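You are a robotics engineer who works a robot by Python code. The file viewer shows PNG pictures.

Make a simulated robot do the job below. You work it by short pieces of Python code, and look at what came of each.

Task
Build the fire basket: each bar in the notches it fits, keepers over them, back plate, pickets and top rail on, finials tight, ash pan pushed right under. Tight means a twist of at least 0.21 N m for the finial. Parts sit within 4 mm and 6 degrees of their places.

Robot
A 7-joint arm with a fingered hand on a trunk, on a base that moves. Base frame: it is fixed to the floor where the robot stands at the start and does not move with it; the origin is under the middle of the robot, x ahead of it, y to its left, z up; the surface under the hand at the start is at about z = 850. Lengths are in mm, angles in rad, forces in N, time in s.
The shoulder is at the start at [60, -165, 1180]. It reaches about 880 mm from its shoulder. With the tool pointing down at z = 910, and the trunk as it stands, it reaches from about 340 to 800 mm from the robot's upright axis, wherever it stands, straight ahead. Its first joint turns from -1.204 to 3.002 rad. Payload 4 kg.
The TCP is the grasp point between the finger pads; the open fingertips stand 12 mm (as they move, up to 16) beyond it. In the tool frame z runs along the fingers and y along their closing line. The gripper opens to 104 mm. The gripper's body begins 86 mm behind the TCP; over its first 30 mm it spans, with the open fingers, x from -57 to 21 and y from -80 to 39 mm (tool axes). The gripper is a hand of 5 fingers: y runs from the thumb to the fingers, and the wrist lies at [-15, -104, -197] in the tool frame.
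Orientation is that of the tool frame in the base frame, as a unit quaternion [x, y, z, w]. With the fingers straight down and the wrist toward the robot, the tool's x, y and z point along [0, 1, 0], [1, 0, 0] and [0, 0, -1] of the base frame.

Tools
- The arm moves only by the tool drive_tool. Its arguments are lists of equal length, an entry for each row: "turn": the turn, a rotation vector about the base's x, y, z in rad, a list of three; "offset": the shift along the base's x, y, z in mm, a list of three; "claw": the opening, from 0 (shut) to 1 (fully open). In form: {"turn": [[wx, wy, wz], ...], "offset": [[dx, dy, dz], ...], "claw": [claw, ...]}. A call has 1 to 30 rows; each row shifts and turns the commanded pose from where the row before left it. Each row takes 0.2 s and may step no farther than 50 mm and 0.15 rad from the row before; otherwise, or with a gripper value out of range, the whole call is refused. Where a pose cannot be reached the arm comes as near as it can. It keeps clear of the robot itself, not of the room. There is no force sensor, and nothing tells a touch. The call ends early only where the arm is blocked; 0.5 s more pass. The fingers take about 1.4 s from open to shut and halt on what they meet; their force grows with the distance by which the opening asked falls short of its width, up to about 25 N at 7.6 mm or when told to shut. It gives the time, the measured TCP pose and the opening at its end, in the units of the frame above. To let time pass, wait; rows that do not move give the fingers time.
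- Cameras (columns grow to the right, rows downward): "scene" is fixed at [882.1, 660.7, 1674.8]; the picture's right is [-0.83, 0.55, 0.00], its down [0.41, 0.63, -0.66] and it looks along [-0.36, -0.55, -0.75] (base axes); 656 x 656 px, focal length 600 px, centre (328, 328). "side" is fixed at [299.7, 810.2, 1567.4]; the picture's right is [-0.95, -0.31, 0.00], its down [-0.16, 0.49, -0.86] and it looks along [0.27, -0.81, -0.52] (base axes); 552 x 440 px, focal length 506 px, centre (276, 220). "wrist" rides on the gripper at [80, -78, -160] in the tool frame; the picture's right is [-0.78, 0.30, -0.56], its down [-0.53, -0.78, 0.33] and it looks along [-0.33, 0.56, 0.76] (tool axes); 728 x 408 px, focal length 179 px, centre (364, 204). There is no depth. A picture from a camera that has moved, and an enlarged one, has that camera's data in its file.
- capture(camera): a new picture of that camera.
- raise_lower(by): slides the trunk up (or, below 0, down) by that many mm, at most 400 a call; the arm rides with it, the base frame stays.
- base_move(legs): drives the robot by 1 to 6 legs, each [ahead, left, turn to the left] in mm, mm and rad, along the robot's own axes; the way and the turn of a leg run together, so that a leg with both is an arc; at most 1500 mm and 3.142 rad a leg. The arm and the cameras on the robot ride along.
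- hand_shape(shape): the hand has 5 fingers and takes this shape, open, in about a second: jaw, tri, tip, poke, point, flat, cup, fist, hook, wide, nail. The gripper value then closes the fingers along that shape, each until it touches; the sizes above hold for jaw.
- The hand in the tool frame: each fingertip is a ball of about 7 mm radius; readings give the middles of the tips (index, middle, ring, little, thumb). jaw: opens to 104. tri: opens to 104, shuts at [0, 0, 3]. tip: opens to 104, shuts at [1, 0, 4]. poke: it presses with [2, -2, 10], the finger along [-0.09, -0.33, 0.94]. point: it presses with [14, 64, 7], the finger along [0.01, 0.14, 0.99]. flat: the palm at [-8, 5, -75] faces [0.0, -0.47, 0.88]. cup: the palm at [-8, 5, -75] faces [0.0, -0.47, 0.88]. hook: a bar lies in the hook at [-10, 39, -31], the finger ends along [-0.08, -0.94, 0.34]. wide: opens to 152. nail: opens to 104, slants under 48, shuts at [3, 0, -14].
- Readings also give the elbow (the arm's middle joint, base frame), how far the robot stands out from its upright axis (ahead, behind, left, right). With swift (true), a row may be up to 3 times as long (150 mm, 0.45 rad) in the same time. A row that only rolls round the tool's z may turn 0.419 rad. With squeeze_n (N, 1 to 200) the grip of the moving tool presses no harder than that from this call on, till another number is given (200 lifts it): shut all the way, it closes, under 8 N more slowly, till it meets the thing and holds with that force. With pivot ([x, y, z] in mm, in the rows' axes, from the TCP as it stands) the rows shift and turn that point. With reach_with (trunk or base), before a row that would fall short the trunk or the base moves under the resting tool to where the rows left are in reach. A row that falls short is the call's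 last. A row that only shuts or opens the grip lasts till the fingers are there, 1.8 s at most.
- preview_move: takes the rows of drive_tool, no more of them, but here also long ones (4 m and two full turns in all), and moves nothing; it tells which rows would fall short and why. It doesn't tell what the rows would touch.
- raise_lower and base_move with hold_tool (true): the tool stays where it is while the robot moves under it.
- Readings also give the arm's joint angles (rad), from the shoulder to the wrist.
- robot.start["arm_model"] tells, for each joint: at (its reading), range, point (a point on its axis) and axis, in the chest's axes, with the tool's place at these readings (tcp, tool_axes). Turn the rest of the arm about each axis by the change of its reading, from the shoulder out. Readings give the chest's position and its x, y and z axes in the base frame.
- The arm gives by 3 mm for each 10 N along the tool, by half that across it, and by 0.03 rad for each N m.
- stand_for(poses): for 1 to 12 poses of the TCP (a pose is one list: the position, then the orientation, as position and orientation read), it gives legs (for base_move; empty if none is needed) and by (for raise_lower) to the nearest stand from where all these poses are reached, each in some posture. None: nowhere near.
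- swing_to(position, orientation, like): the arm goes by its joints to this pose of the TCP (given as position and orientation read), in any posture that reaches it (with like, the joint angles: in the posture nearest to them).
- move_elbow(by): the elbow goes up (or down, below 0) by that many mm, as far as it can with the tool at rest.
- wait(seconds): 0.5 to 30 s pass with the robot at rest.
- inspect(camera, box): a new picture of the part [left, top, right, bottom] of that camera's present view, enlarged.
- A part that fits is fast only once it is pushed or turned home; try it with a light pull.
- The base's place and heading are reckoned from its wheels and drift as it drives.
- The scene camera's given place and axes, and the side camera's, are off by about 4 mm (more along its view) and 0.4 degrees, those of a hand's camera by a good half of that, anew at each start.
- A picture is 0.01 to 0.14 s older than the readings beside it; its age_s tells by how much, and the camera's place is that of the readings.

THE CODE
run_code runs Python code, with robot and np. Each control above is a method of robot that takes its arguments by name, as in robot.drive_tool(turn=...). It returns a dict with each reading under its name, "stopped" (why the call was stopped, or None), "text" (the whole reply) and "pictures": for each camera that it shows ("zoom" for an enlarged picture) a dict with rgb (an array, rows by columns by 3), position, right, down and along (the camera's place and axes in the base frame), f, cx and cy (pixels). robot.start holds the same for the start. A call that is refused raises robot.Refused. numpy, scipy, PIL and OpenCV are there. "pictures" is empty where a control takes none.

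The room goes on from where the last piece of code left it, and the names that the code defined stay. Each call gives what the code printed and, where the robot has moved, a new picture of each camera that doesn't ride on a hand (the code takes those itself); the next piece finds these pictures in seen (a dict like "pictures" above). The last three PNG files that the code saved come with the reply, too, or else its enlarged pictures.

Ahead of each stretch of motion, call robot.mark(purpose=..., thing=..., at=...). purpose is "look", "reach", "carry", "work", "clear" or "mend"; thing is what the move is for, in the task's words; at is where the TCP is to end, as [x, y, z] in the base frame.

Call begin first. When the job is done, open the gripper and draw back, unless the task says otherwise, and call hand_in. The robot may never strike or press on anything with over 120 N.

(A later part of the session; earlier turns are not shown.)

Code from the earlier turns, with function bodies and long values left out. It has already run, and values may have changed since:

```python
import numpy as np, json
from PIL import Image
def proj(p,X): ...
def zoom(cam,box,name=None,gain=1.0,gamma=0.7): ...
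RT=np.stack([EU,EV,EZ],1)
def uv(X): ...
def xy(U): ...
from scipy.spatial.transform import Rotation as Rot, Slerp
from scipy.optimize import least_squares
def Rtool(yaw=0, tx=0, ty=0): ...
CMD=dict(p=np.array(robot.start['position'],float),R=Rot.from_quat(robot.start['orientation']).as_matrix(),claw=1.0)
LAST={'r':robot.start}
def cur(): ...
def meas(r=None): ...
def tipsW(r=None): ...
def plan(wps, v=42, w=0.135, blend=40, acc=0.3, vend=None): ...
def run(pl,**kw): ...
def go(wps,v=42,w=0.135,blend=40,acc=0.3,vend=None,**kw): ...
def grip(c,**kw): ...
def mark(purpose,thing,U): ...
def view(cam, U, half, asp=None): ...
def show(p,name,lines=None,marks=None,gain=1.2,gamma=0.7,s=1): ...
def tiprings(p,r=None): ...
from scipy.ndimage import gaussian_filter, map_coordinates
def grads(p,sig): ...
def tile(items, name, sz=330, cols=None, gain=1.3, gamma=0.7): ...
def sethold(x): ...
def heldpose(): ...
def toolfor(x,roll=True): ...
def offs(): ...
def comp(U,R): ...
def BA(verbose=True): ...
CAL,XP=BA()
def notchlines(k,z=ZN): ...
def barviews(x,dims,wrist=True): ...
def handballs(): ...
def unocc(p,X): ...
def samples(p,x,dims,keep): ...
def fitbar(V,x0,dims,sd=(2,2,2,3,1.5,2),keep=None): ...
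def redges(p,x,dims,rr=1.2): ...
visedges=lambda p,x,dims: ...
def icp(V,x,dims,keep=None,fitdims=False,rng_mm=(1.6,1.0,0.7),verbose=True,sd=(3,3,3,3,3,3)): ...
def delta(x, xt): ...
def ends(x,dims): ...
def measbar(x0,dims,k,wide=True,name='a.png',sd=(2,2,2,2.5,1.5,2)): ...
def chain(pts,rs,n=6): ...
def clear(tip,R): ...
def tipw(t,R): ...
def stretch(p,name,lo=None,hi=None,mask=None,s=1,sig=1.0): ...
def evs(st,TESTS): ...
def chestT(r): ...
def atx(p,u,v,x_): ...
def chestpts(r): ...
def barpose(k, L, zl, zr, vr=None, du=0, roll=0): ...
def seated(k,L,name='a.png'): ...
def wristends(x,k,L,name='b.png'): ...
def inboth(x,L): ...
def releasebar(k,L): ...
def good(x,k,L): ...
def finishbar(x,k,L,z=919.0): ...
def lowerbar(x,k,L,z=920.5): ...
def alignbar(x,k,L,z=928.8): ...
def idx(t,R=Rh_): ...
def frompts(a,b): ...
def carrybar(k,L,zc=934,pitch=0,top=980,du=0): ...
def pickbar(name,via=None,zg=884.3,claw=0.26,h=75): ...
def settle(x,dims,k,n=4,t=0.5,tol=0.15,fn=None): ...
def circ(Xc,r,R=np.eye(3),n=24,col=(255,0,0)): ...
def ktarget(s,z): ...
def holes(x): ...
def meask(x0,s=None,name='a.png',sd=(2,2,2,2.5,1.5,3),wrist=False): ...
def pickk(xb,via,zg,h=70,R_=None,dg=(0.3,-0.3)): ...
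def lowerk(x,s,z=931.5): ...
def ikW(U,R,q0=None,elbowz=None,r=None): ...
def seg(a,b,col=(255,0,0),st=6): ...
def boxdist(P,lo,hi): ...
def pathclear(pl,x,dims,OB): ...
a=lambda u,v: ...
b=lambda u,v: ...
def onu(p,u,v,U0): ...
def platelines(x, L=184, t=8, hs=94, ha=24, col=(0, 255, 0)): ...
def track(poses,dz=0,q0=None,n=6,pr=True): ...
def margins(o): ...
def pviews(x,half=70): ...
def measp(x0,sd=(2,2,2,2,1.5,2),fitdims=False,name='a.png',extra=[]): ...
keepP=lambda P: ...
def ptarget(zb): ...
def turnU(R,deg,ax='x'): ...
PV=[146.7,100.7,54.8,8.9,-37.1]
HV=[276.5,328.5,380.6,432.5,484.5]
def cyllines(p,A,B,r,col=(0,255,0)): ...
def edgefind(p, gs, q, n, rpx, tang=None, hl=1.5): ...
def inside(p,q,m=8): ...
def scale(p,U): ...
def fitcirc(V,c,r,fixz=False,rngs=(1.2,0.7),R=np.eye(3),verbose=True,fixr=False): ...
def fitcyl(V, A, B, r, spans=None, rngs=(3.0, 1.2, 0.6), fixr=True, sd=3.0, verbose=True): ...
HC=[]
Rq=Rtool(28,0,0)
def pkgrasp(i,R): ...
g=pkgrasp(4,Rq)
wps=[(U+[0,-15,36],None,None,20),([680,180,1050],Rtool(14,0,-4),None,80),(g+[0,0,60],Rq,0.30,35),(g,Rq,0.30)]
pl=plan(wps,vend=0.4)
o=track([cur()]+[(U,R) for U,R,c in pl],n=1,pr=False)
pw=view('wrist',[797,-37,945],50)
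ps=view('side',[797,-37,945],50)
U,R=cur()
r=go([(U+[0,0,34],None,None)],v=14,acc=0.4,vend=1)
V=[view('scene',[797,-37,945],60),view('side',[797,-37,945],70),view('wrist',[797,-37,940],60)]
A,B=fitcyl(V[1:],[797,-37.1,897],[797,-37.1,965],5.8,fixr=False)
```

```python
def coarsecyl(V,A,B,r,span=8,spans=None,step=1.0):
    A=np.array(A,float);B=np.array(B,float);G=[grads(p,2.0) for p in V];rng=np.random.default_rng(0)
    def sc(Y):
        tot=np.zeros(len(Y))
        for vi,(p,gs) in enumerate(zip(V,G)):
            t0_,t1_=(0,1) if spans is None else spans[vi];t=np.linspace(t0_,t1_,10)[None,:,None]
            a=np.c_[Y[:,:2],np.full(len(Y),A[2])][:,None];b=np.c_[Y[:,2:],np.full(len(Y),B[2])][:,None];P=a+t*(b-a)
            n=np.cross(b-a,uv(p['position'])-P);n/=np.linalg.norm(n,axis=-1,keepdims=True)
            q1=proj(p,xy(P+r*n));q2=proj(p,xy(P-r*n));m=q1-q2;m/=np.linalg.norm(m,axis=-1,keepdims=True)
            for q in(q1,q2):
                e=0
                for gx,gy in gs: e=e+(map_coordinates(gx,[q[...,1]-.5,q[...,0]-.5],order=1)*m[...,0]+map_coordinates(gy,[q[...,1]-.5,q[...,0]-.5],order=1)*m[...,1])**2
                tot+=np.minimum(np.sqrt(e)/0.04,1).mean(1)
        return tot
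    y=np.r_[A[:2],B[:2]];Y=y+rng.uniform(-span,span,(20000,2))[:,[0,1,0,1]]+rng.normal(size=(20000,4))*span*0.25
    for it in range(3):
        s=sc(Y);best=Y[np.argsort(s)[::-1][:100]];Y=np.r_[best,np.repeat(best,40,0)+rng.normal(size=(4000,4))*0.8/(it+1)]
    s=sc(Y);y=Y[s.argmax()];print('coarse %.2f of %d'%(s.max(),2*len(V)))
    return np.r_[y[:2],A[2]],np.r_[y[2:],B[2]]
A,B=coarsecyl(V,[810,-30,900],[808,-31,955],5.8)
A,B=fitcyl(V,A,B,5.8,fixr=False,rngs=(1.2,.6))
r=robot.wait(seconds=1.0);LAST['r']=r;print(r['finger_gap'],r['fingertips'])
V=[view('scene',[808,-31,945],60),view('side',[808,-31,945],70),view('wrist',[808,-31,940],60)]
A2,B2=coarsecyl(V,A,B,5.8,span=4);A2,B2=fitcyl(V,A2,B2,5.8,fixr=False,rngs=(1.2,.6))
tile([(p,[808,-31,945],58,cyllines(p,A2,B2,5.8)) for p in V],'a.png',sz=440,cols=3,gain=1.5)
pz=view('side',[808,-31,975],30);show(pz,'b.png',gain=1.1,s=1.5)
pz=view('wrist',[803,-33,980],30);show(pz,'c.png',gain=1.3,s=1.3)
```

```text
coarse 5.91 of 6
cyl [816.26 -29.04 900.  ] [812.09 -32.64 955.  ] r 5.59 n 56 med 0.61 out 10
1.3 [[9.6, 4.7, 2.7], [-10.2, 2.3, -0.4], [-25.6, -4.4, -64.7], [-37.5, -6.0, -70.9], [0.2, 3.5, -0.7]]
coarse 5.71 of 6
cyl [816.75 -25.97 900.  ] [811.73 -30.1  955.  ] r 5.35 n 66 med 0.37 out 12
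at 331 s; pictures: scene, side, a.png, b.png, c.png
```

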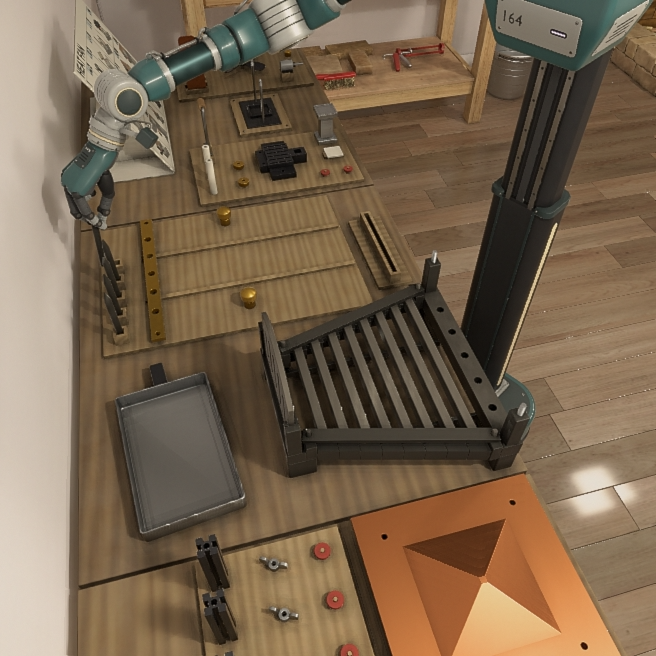

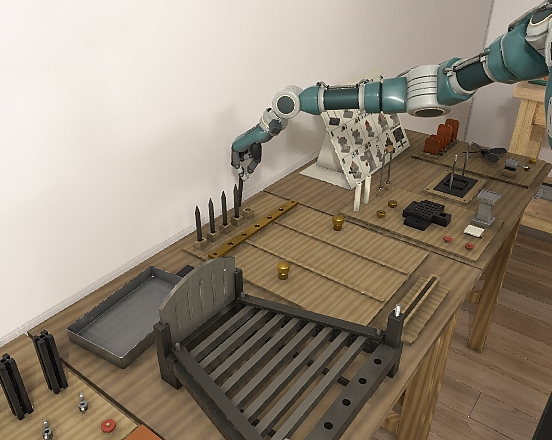

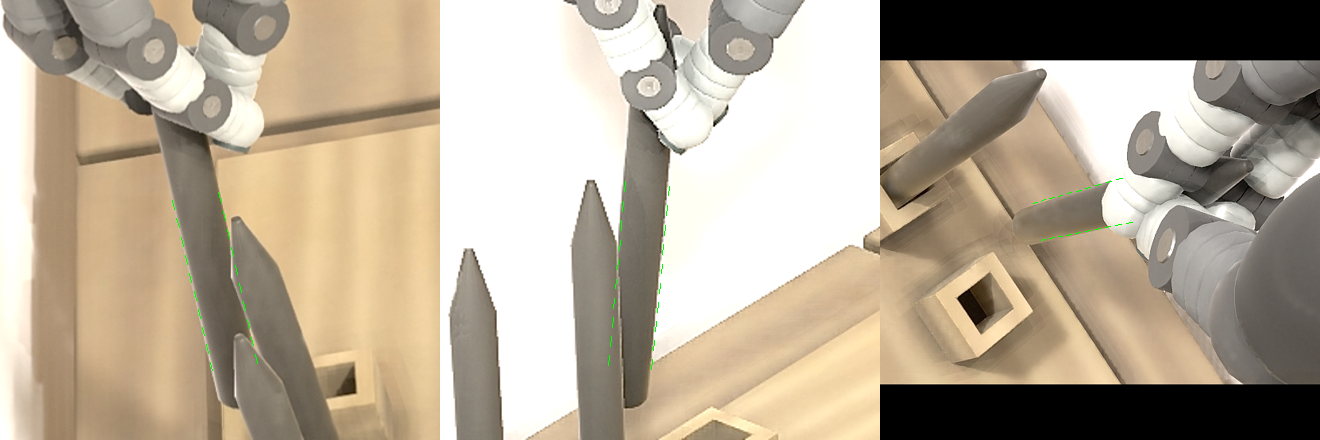

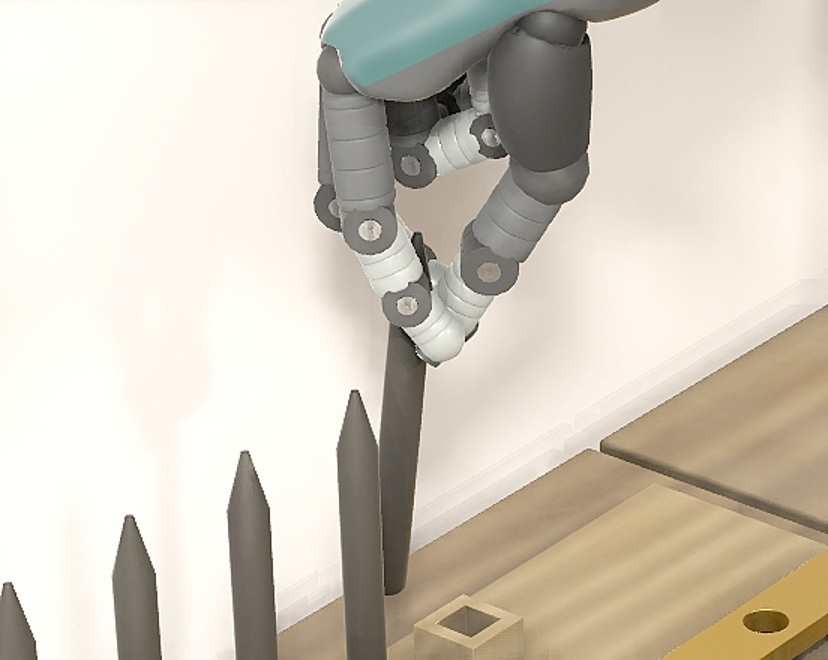

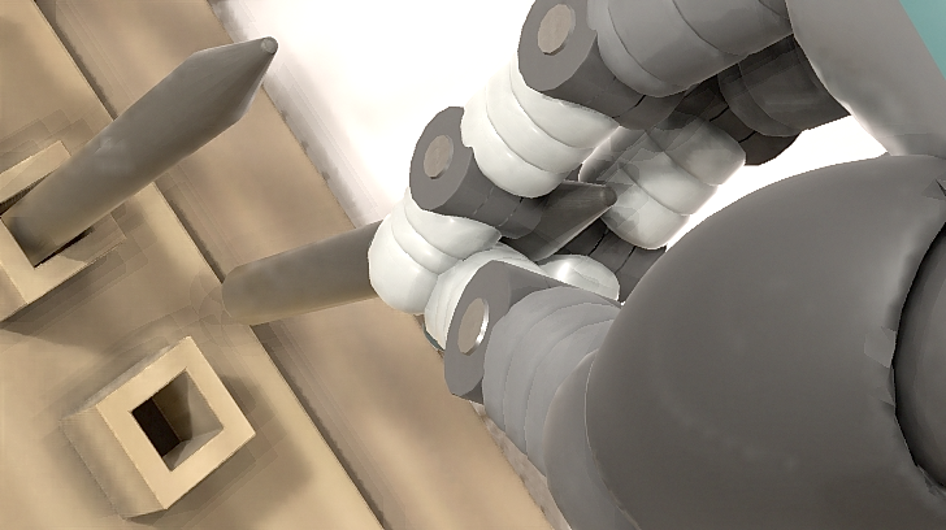

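```python
Vold=V
r=robot.wait(seconds=1.0);LAST['r']=r;print(r['finger_gap'],r['fingertips'])
V=[view('scene',[808,-31,945],60),view('side',[808,-31,945],70),view('wrist',[808,-31,940],60)]
ims=[]
for p0,p1 in zip(Vold,V):
    a0=p0['rgb'].astype(float).mean(2);a1=p1['rgb'].astype(float).mean(2)
    im=np.stack([a0,a1,a1],-1);im=(255*(im/255)**0.6).clip(0,255).astype(np.uint8);im=Image.fromarray(im);im=im.resize((int(im.width*500/im.height),500));ims.append(im)
W=Image.new('RGB',(sum(i.width for i in ims[:2]),1000));W.paste(ims[0],(0,0));W.paste(ims[1],(ims[0].width,0));W.paste(ims[2],(0,500));W.save('a.png')
```

```text
2.2 [[3.9, 5.0, 2.8], [-11.7, 5.4, 1.4], [-25.6, -4.4, -64.7], [-37.5, -6.0, -70.9], [-1.8, 4.5, -1.8]]
at 332 s; pictures: scene, side, a.png
```

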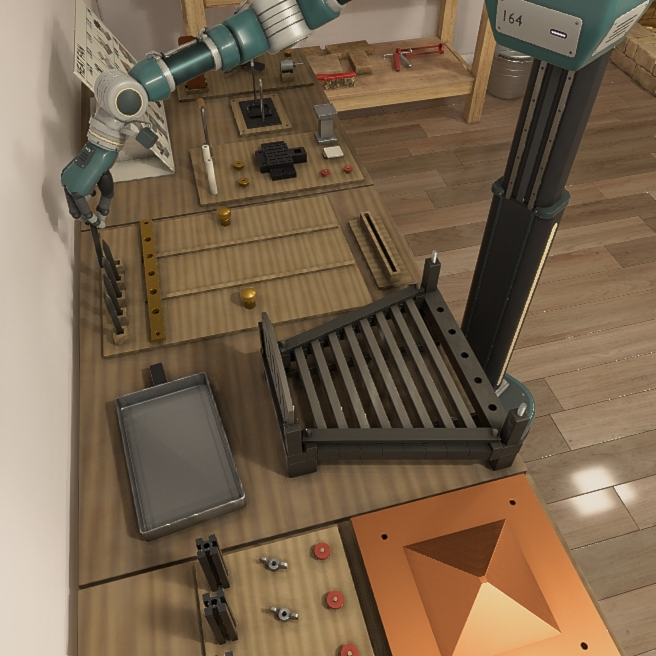

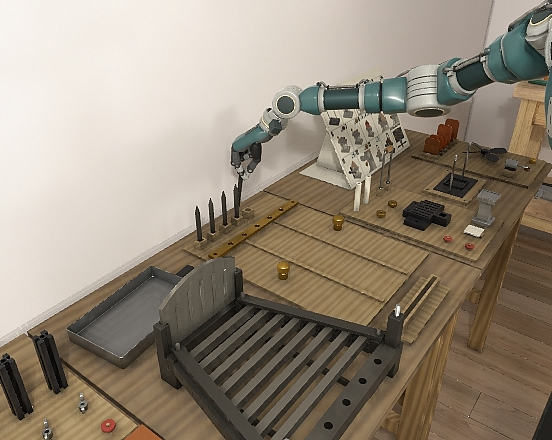

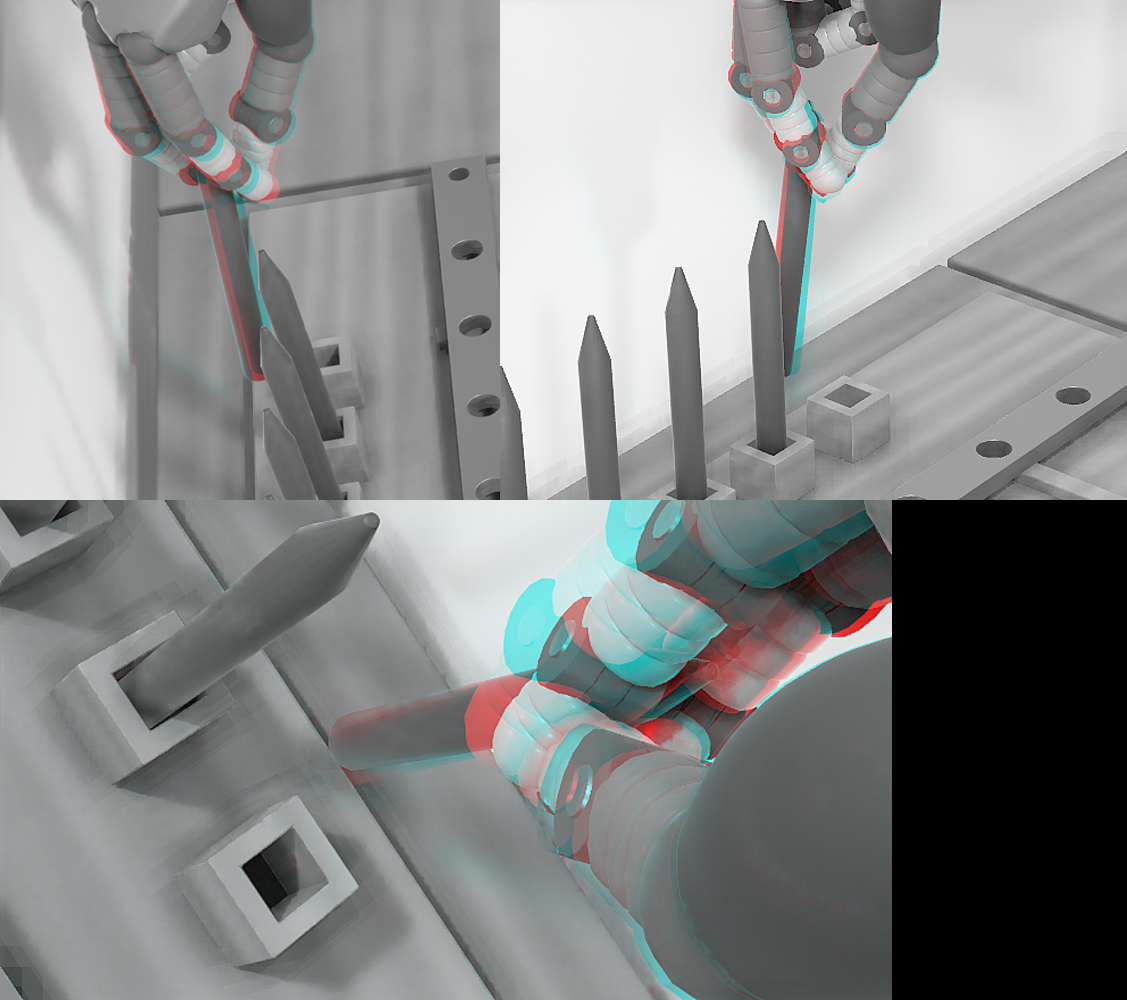

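```python
A3,B3=coarsecyl(V,[820,-25,900],[815,-29,950],5.8,span=5,spans=[(0.2,1),(0.6,1),(0,1)]);A3,B3=fitcyl(V,A3,B3,5.8,rngs=(1.0,.6),spans=[(0.2,1),(0.6,1),(0,1)])
def cylend(A,B,z,r):
    d=(B-A)/(B-A)[2];c=A+d*(z-A[2]);d/=np.linalg.norm(d);R=Rot.align_vectors([d],[[0,0,1]])[0].as_matrix();return circ(c,r,R),c
Lb,cb=cylend(A3,B3,889,5.5);print(cb)
tile([(p,[815,-28,915],42,cyllines(p,A3,B3,5.8)+Lb) for p in V],'a.png',sz=440,cols=3,gain=1.5)
show(V[2],'b.png',cyllines(V[2],A3,B3,5.8)+Lb+cyllines(V[2],[797,8.9,880],[797,8.9,958],5.8)+sum([seg([797+a*6.8,-37.1+b*6.8,878],[797+c*6.8,-37.1+d*6.8,878],st=2) for a,b,c,d in((1,1,1,-1),(1,-1,-1,-1),(-1,-1,-1,1),(-1,1,1,1))],[]),gain=1.5,s=1.5)
```

```text
coarse 5.87 of 6
cyl [819.61 -25.54 900.  ] [815.93 -30.21 950.  ] r 5.80 n 67 med 0.77 out 9
[820.41 -24.51 889.  ]
at 332 s; pictures: a.png, b.png
```

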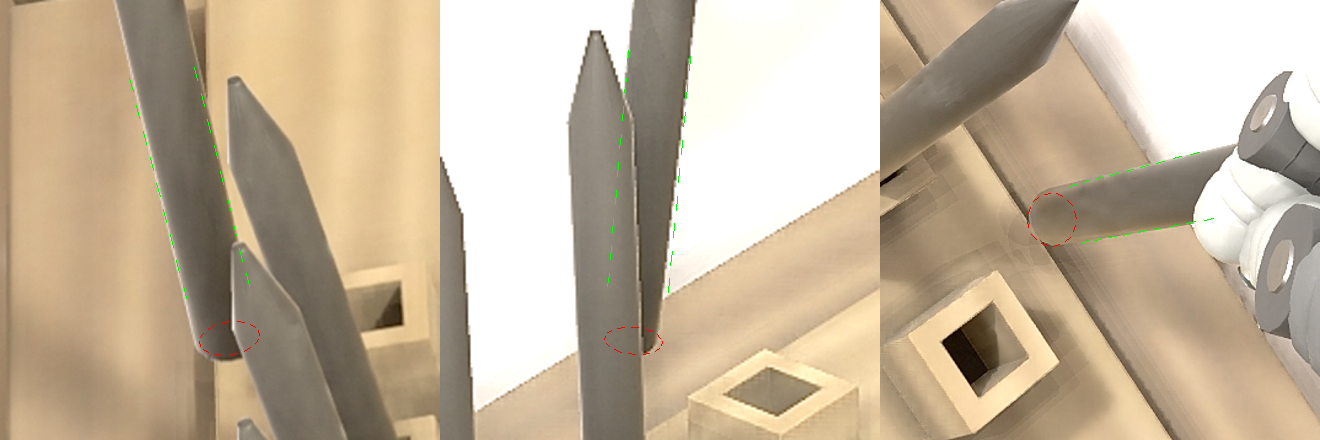

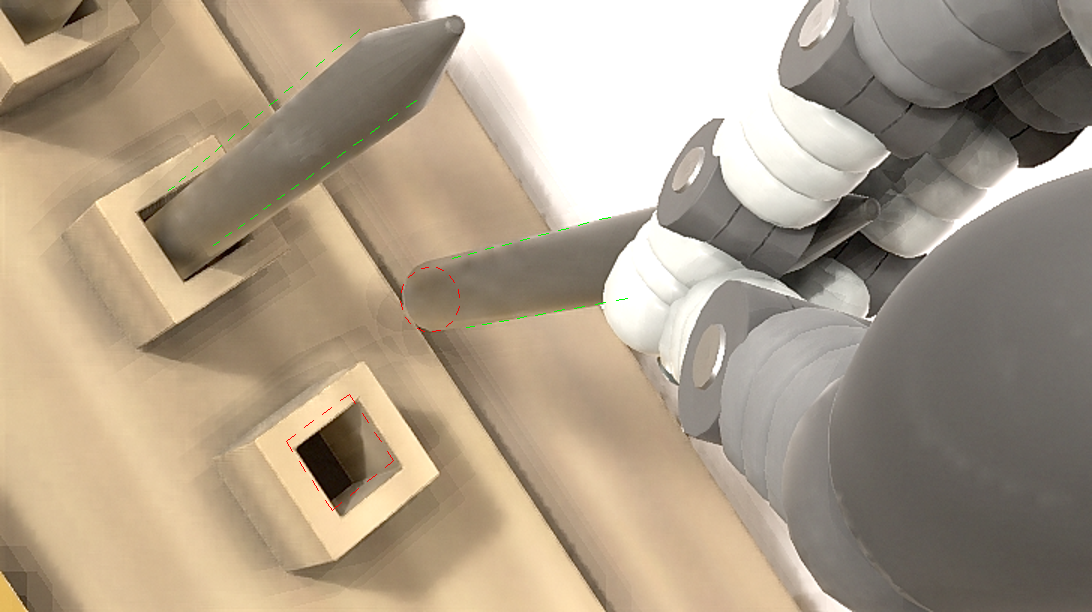

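```python
def shiftpic(p,du,dv):
    q=dict(p);q['cx']=p['cx']+du;q['cy']=p['cy']+dv;return q
Vc_=V[:2]+[shiftpic(V[2],5.7,4.7)]
A3,B3=fitcyl(Vc_,A3+[0,1.5,0],B3+[0,1.5,0],5.8,rngs=(1.2,.6),spans=[(0.2,1),(0.6,1),(0,1)])
def movecyl(A,B,zb,target,tilt=1.0):
    # commanded pose that stands the held rod upright with its foot on target
    d=(B-A)/(B-A)[2];c=A+d*(zb-A[2]);d/=np.linalg.norm(d)
    dR=Rot.from_rotvec(Rot.align_vectors([[0,0,1]],[d])[0].as_rotvec()*tilt).as_matrix();U,R=cur()
    return np.array(target)+dR@(U-c),RT@dR@RT.T@R
U,R=movecyl(A3,B3,889,[797-2.7,-37.1-1.4,882.0]);print(U,cur()[0])
mark('mend','picket',U)
U0,R0_c=cur();rv=Rot.from_matrix(R@R0_c.T).as_rotvec()
pl=[(U0+(U-U0)*f,Rot.from_rotvec(rv*f).as_matrix()@R0_c,0.055) for f in(0.25,0.75,1.0)]
r=run(pl);print(r['fingertips'])
V=[view('scene',[797,-37,915],60),view('side',[797,-37,915],70),view('wrist',[797,-37,905],50)]
sq=sum([seg([797+a*6.8,-37.1+b*6.8,878],[797+c*6.8,-37.1+d*6.8,878],st=2) for a,b,c,d in((1,1,1,-1),(1,-1,-1,-1),(-1,-1,-1,1),(-1,1,1,1))],[])
tile([(p,[797,-37,925],60,sq+cyllines(p,[797,-37.1,882],[797,-37.1,950],5.8)) for p in V[:2]],'a.png',sz=600,cols=2,gain=1.5)
show(V[2],'b.png',sq+cyllines(V[2],[797,-37.1,882],[797,-37.1,950],5.8),gain=1.5,s=1.5)
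```

```text
cyl [819.52 -24.01 900.  ] [814.87 -28.77 950.  ] r 5.69 n 79 med 0.33 out 2
[777.25 -44.21 980.97] [794.48 -37.9  985.  ]
t 333.4 meas [778.23 -44.32 978.5 ] meas-cmd [ 0.98 -0.11 -2.47] rot(mrad) [-2.  0.  3.] gap 6.7 q [ 0.68  0.85 -0.59  0.98  1.   -0.92 -0.1 ] stopped: None
[[9.1, 10.5, 3.6], [-8.0, 12.2, 4.8], [-25.3, -7.1, -56.7], [-37.9, -7.4, -63.4], [-0.2, -11.0, 3.3]]
at 335 s; pictures: scene, side, a.png, b.png
```

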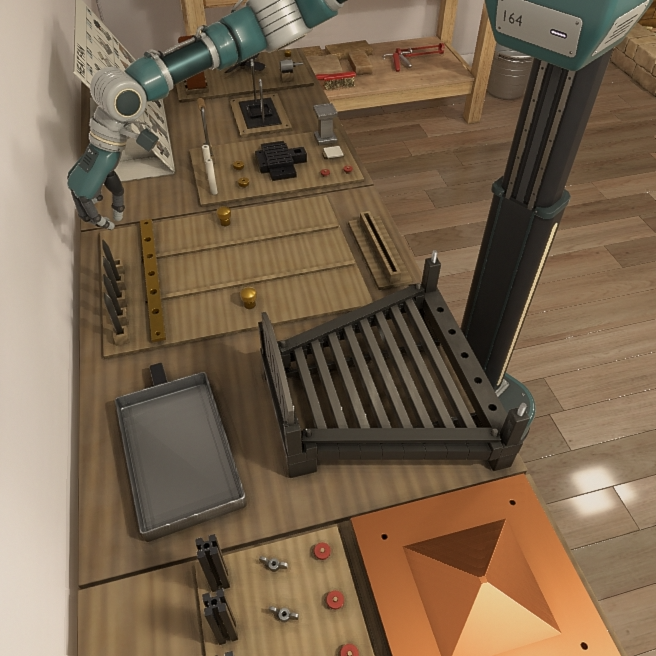

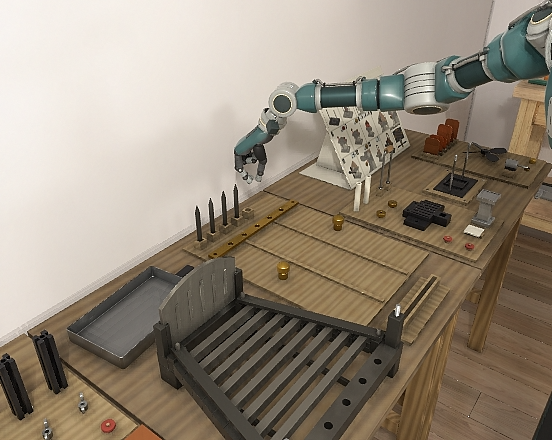

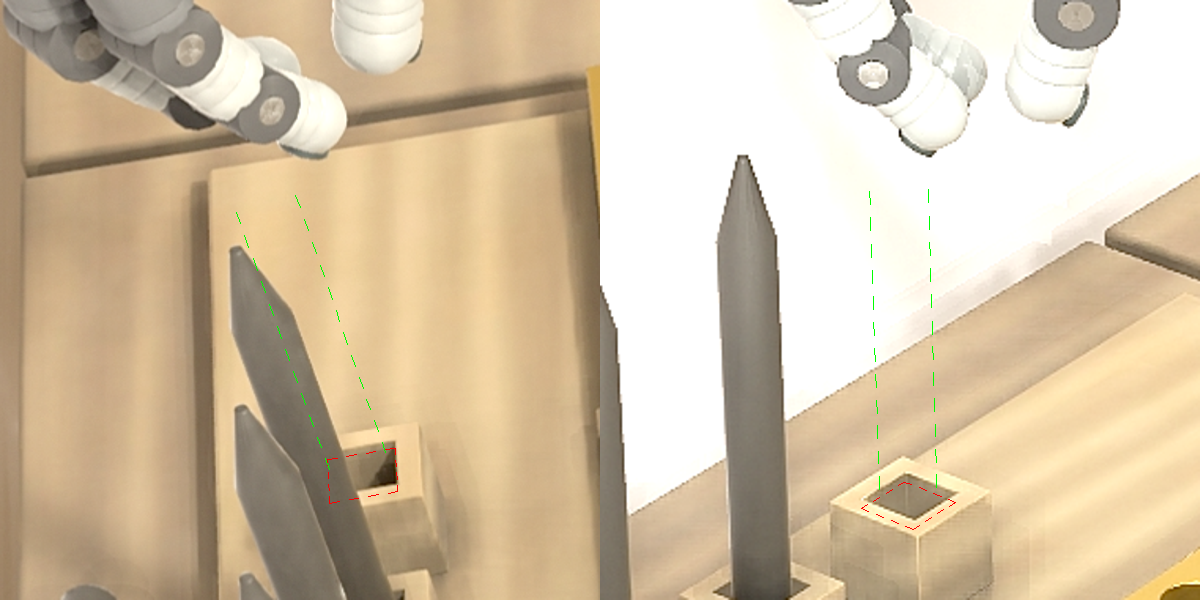

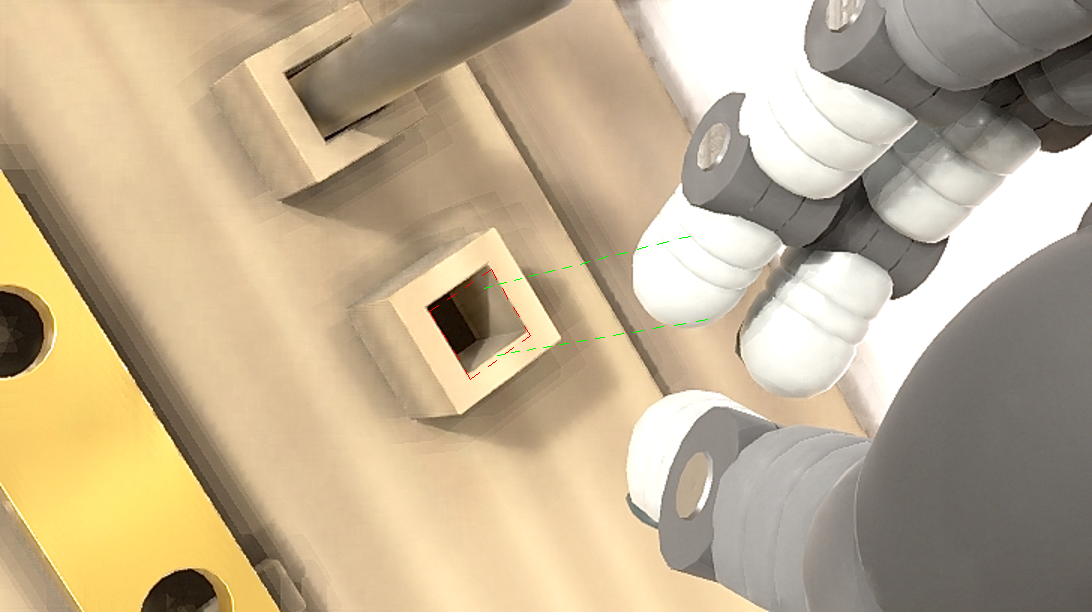

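```python
pw=robot.capture(camera='wrist')['pictures']['wrist'];show(pw,'a.png',gain=1.3,s=1.8)
p=zoom('scene',[40,130,260,350]);show(p,'b.png',gain=1.5,s=1.5)
p=zoom('side',[150,130,370,305]);show(p,'c.png',gain=1.2,s=1.8)
```

```text
at 335 s; pictures: a.png, b.png, c.png
```

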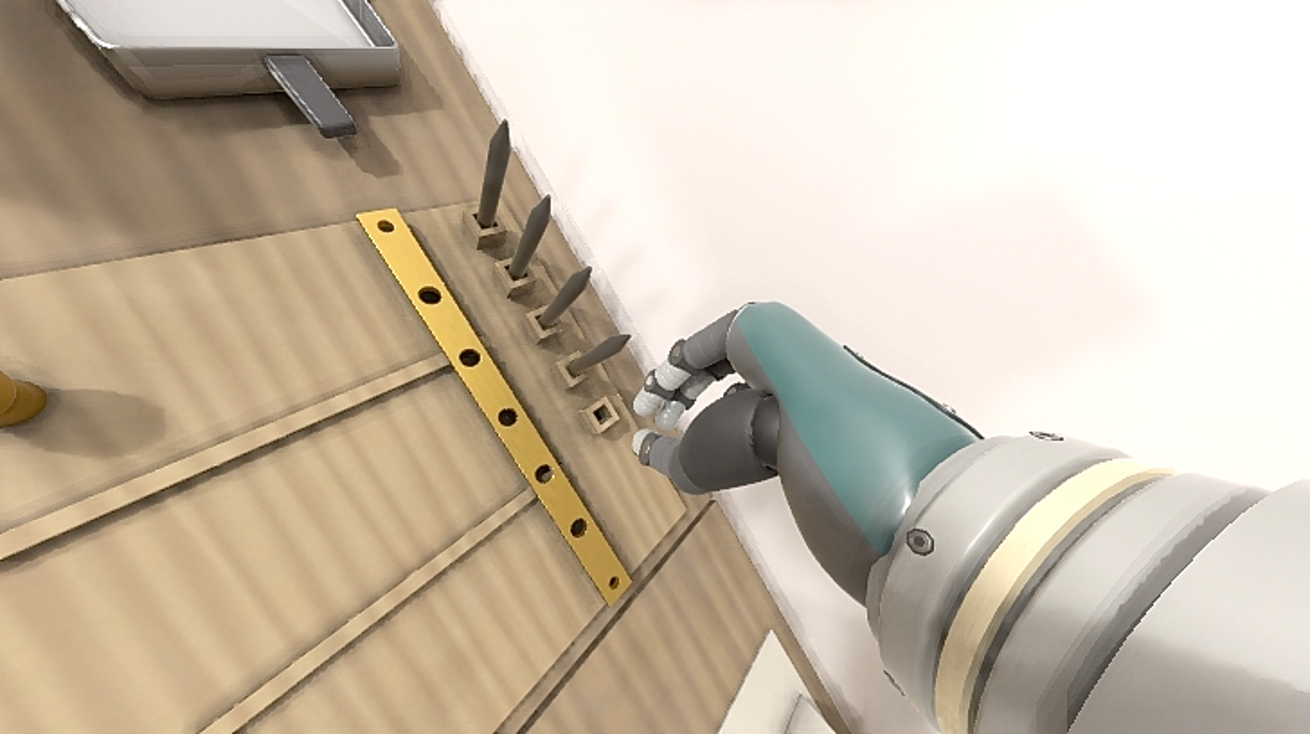

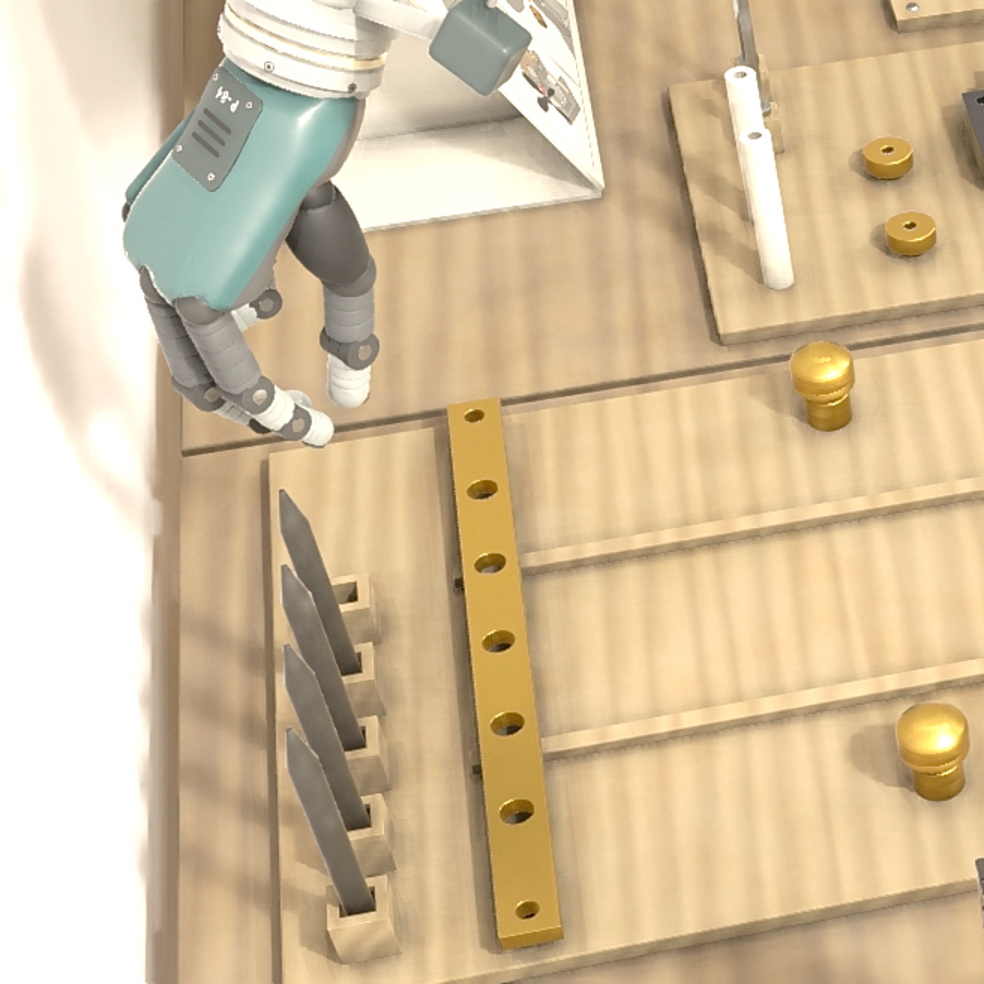

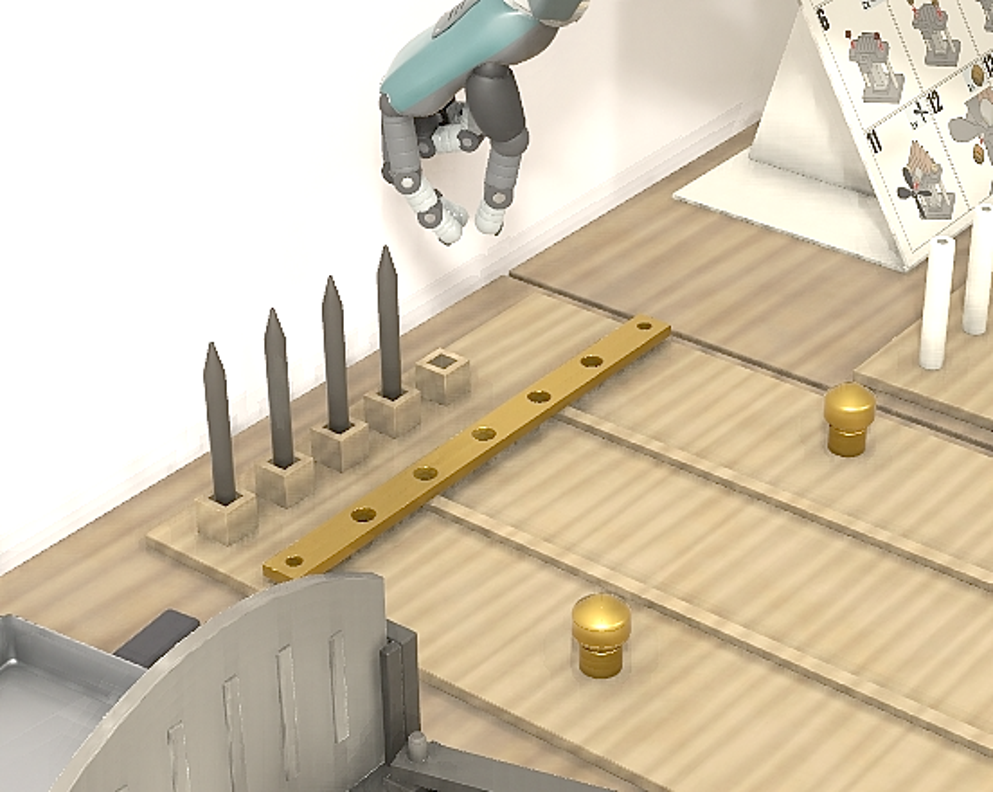

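```python
g=pkgrasp(3,Rq)+[0.3,0.9,0];U,R=cur()
mark('reach','picket',g)
r=go([(U+[2,4,22],None,0.2,12),(g+[0,0,52],Rq,0.28,20),(g,Rq,0.28)],v=30,vend=0.4);tp=tipsW();print(tp[[0,1,4]])
pw=view('wrist',[797,8.9,945],50);show(pw,'b.png',tiprings(pw)+cyllines(pw,[797,8.9,880],[797,8.9,958],5.8),gain=1.3)
V=[view('scene',[797,8.9,940],50),view('side',[797,8.9,940],50)]
tile([(p,[797,8.9,945],45,tiprings(p)+cyllines(p,[797,8.9,882],[797,8.9,950],5.8)) for p in V],'a.png',sz=500,cols=2,gain=1.3)
y=(RT.T@Rq)[:,1];xx_=(RT.T@Rq)[:,0];c=np.array([797,8.9,946])
print('picket from finger middle, thumb (tool x):',(c-(tp[0]+tp[1])/2)@xx_,(c-tp[4])@xx_,' along y from TCP',(c-meas()[0])@y)
```

```text
t 337.6 meas [795.83  10.42 949.1 ] meas-cmd [ 1.06  2.33 -1.9 ] rot(mrad) [-4. -0.  4.] gap 29.9 q [ 0.68  0.72 -0.57  0.87  0.98 -0.74 -0.13] stopped: None
[[811.66  27.86 945.13]
 [818.78  12.27 945.5 ]
 [776.11   0.62 945.74]]
picket from finger middle, thumb (tool x): -1.3035892705752725 -2.4988754916708897  along y from TCP 0.3180970992153125
at 338 s; pictures: scene, side, b.png, a.png
```

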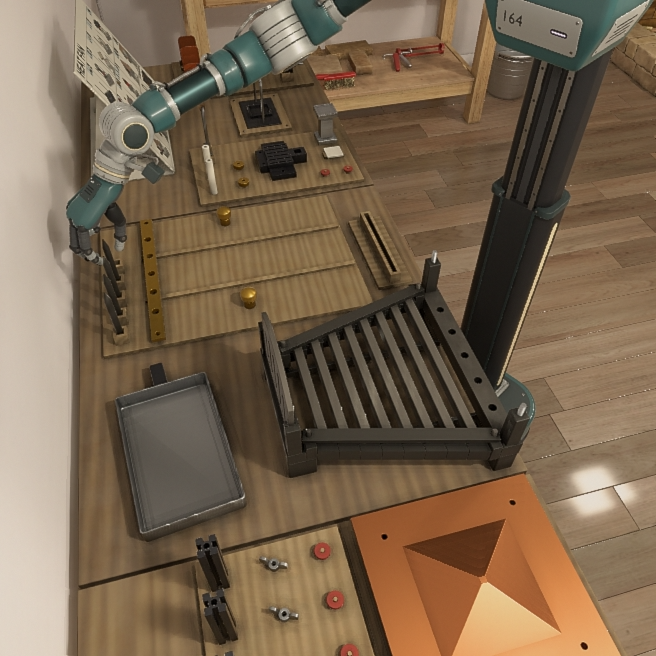

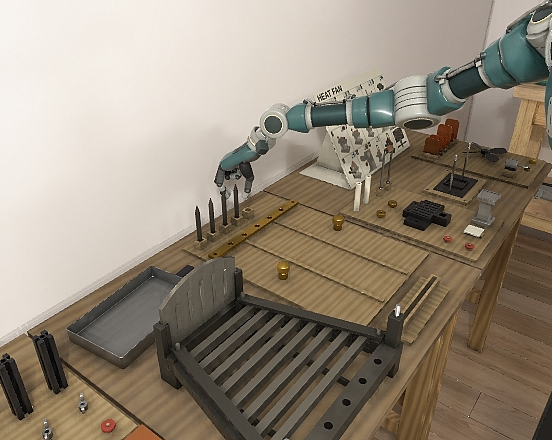

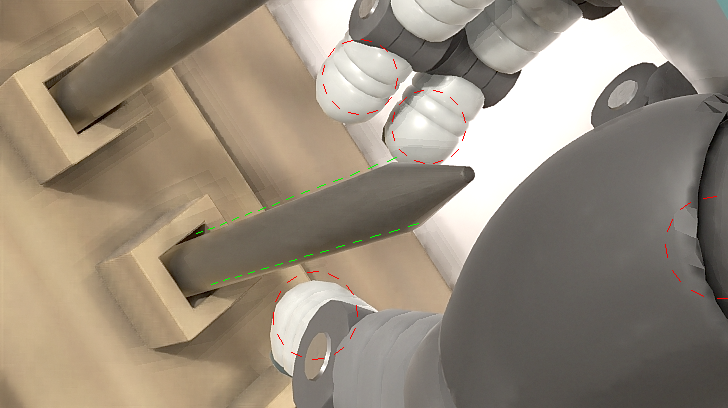

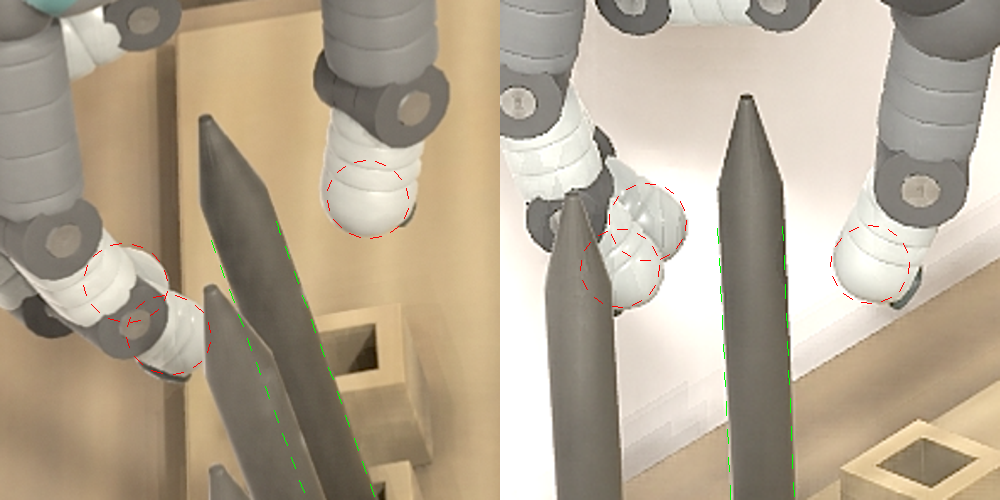

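```python
U,R=cur()
r=go([(U-1.2*xx_-0.8*y,None,0.15)],v=0.8,acc=1,vend=1)
r=grip(0.055,squeeze_n=10);print(r['fingertips'])
U,R=cur();mark('carry','picket',[252,484,995])
r=go([(U+[0,0,11],None,None)],v=8,acc=0.6,vend=1);print(r['fingertips'])
def pv3(c): return [view('scene',c,50),view('side',c,50),view('wrist',c,45)]
c=[797,8.9,945];Va_=pv3(c)
r=robot.wait(seconds=1.2);LAST['r']=r;print(r['finger_gap'],r['fingertips'])
Vb_=pv3(c)
def diffpic(Va_,Vb_,name='a.png'):
    ims=[]
    for p0,p1 in zip(Va_,Vb_):
        a0=p0['rgb'].astype(float).mean(2);a1=p1['rgb'].astype(float).mean(2)
        im=np.stack([a0,a1,a1],-1);im=(255*(im/255)**0.6).clip(0,255).astype(np.uint8);im=Image.fromarray(im);im=im.resize((int(im.width*500/im.height),500));ims.append(im)
    W=Image.new('RGB',(sum(i.width for i in ims[:2]),1000));W.paste(ims[0],(0,0));W.paste(ims[1],(ims[0].width,0));W.paste(ims[2],(0,500));W.save(name)
diffpic(Va_,Vb_)
print('tip',[proj(p,xy([797,8.9,987])) for p in Vb_]);show(Vb_[1],'b.png',circ(np.array([797,8.9,987.2]),1),gain=1.2,s=1.5)
```

```text
t 339.3 meas [794.22   8.3  947.4 ] meas-cmd [-0.41  1.64 -3.6 ] rot(mrad) [-6.  2.  2.] gap 16.5 q [ 0.68  0.73 -0.57  0.87  0.98 -0.74 -0.13] stopped: None
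t 340.6 meas [794.48   8.49 947.9 ] meas-cmd [-0.16  1.83 -3.1 ] rot(mrad) [-4.  1.  2.] gap 6.3 q [ 0.68  0.73 -0.57  0.87  0.98 -0.74 -0.13] stopped: None
[[8.7, 9.7, 3.7], [-9.5, 8.2, 2.7], [-24.2, -7.1, -59.8], [-35.8, -7.1, -65.5], [0.0, -8.2, 2.2]]
t 341.7 meas [795.42   8.17 959.8 ] meas-cmd [ 0.79  1.51 -2.2 ] rot(mrad) [-6.  2.  2.] gap 7.3 q [ 0.68  0.74 -0.57  0.91  0.97 -0.77 -0.11] stopped: None
[[9.0, 8.0, 4.1], [-8.6, 9.9, 3.6], [-25.3, -6.7, -59.1], [-37.3, -7.1, -65.6], [0.0, -11.6, 3.2]]
4.7 [[8.0, 9.9, 4.7], [-7.8, 11.0, 3.9], [-23.9, -6.7, -60.7], [-36.7, -6.8, -66.8], [0.0, -11.6, 3.2]]
tip [array([289.21, 222.92]), array([270.7 , 136.02]), array([508.96, 154.39])]
at 343 s; pictures: scene, side, a.png, b.png
```

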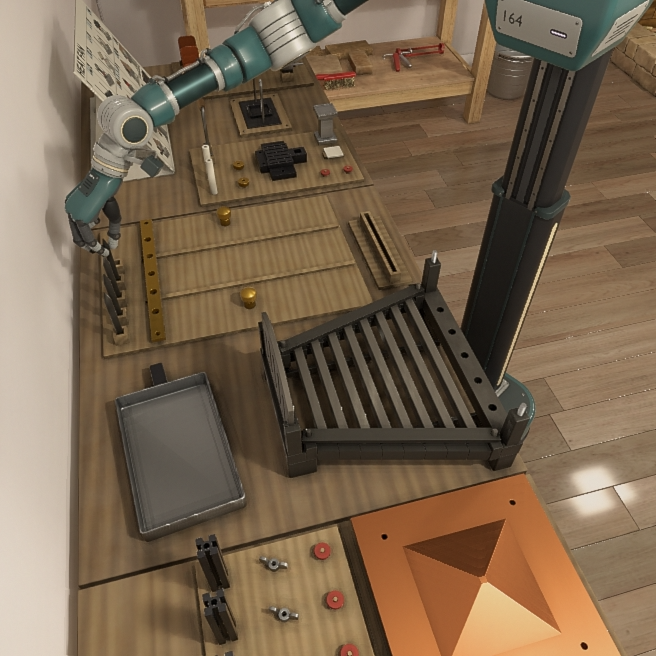

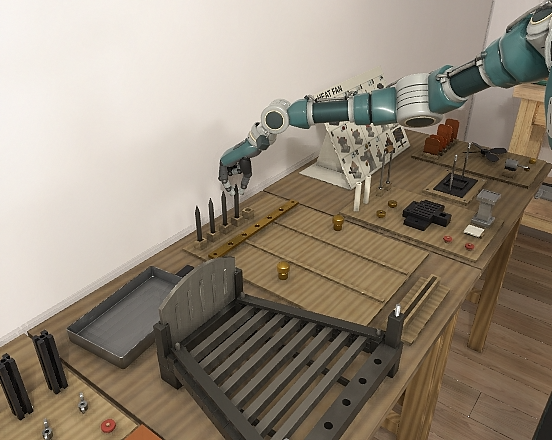

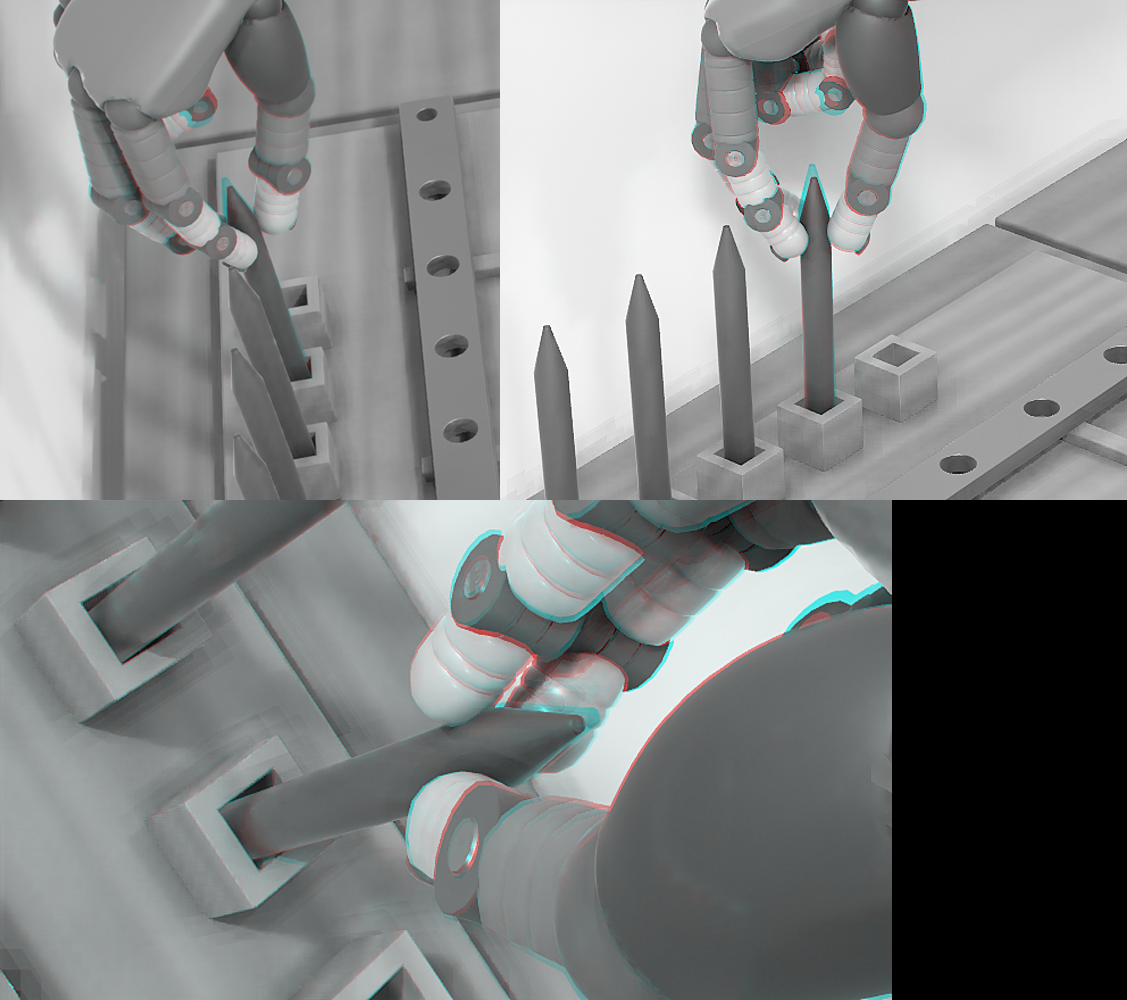

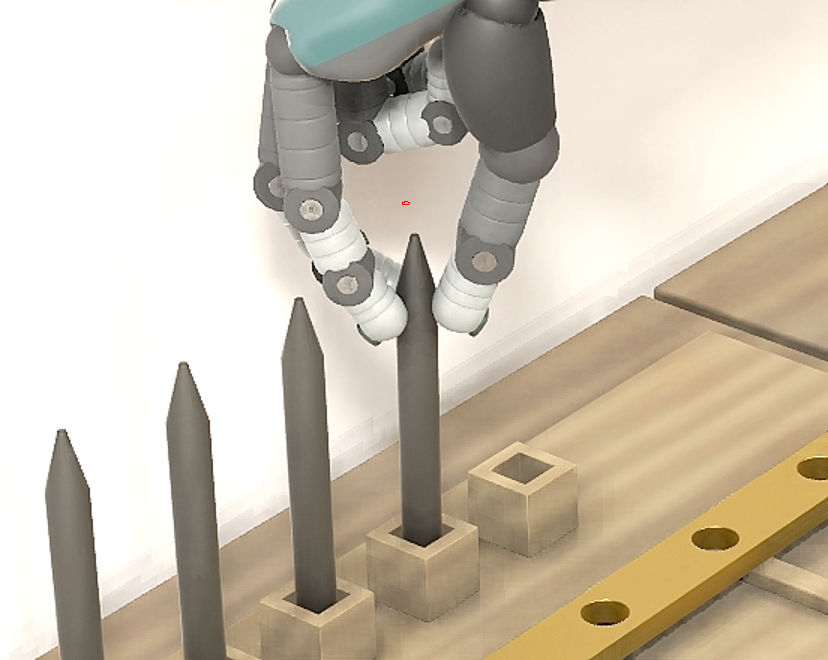

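```python
mark('mend','picket',[795,8,950])
r=robot.hand_shape(shape='tip');LAST['r']=r;CMD['claw']=1.0;print(r['fingertips'])
U,R=cur()
g=np.array([797,8.9,950.5])-1.0*xx_-[0.5,1.5,0]
r=go([(g+[0,0,3],Rq,0.4,1),(g,Rq,0.22)],v=2.5,acc=1,vend=1,squeeze_n=200);tp=tipsW();print(r['fingertips']);print(tp[[0,4]])
c=np.array([797,8.9,946]);print('picket from index, thumb (tool x):',(c-tp[0])@xx_,(c-tp[4])@xx_,' along y from middle',(c-(tp[0]+tp[4])/2)@y)
V=pv3(c);show(V[2],'b.png',tiprings(V[2])+cyllines(V[2],[797,8.9,880],[797,8.9,958],5.8),gain=1.3)
tile([(p,[797,8.9,945],35,tiprings(p)+cyllines(p,[797,8.9,882],[797,8.9,950],5.8)) for p in V[:2]],'a.png',sz=500,cols=2,gain=1.3)
```

```text
[[3.0, 55.2, 3.3], [-9.2, -5.4, -45.2], [-24.6, -6.9, -55.6], [-36.0, -8.2, -62.1], [0.1, -58.0, 2.3]]
t 345.8 meas [797.04   7.45 948.7 ] meas-cmd [ 0.07  0.93 -1.8 ] rot(mrad) [-6.  2.  2.] gap 29.1 q [ 0.69  0.72 -0.57  0.86  0.98 -0.74 -0.14] stopped: None
[[-0.5, 19.8, 3.7], [-7.7, -4.3, -46.7], [-24.6, -6.9, -55.6], [-36.0, -8.2, -62.1], [-0.4, -23.9, 3.2]]
[[814.73  16.32 944.91]
 [776.14  -4.18 945.61]]
picket from index, thumb (tool x): 1.7717196270609838 1.7591144130203986  along y from middle 2.71102668484788
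at 346 s; pictures: scene, side, b.png, a.png
```

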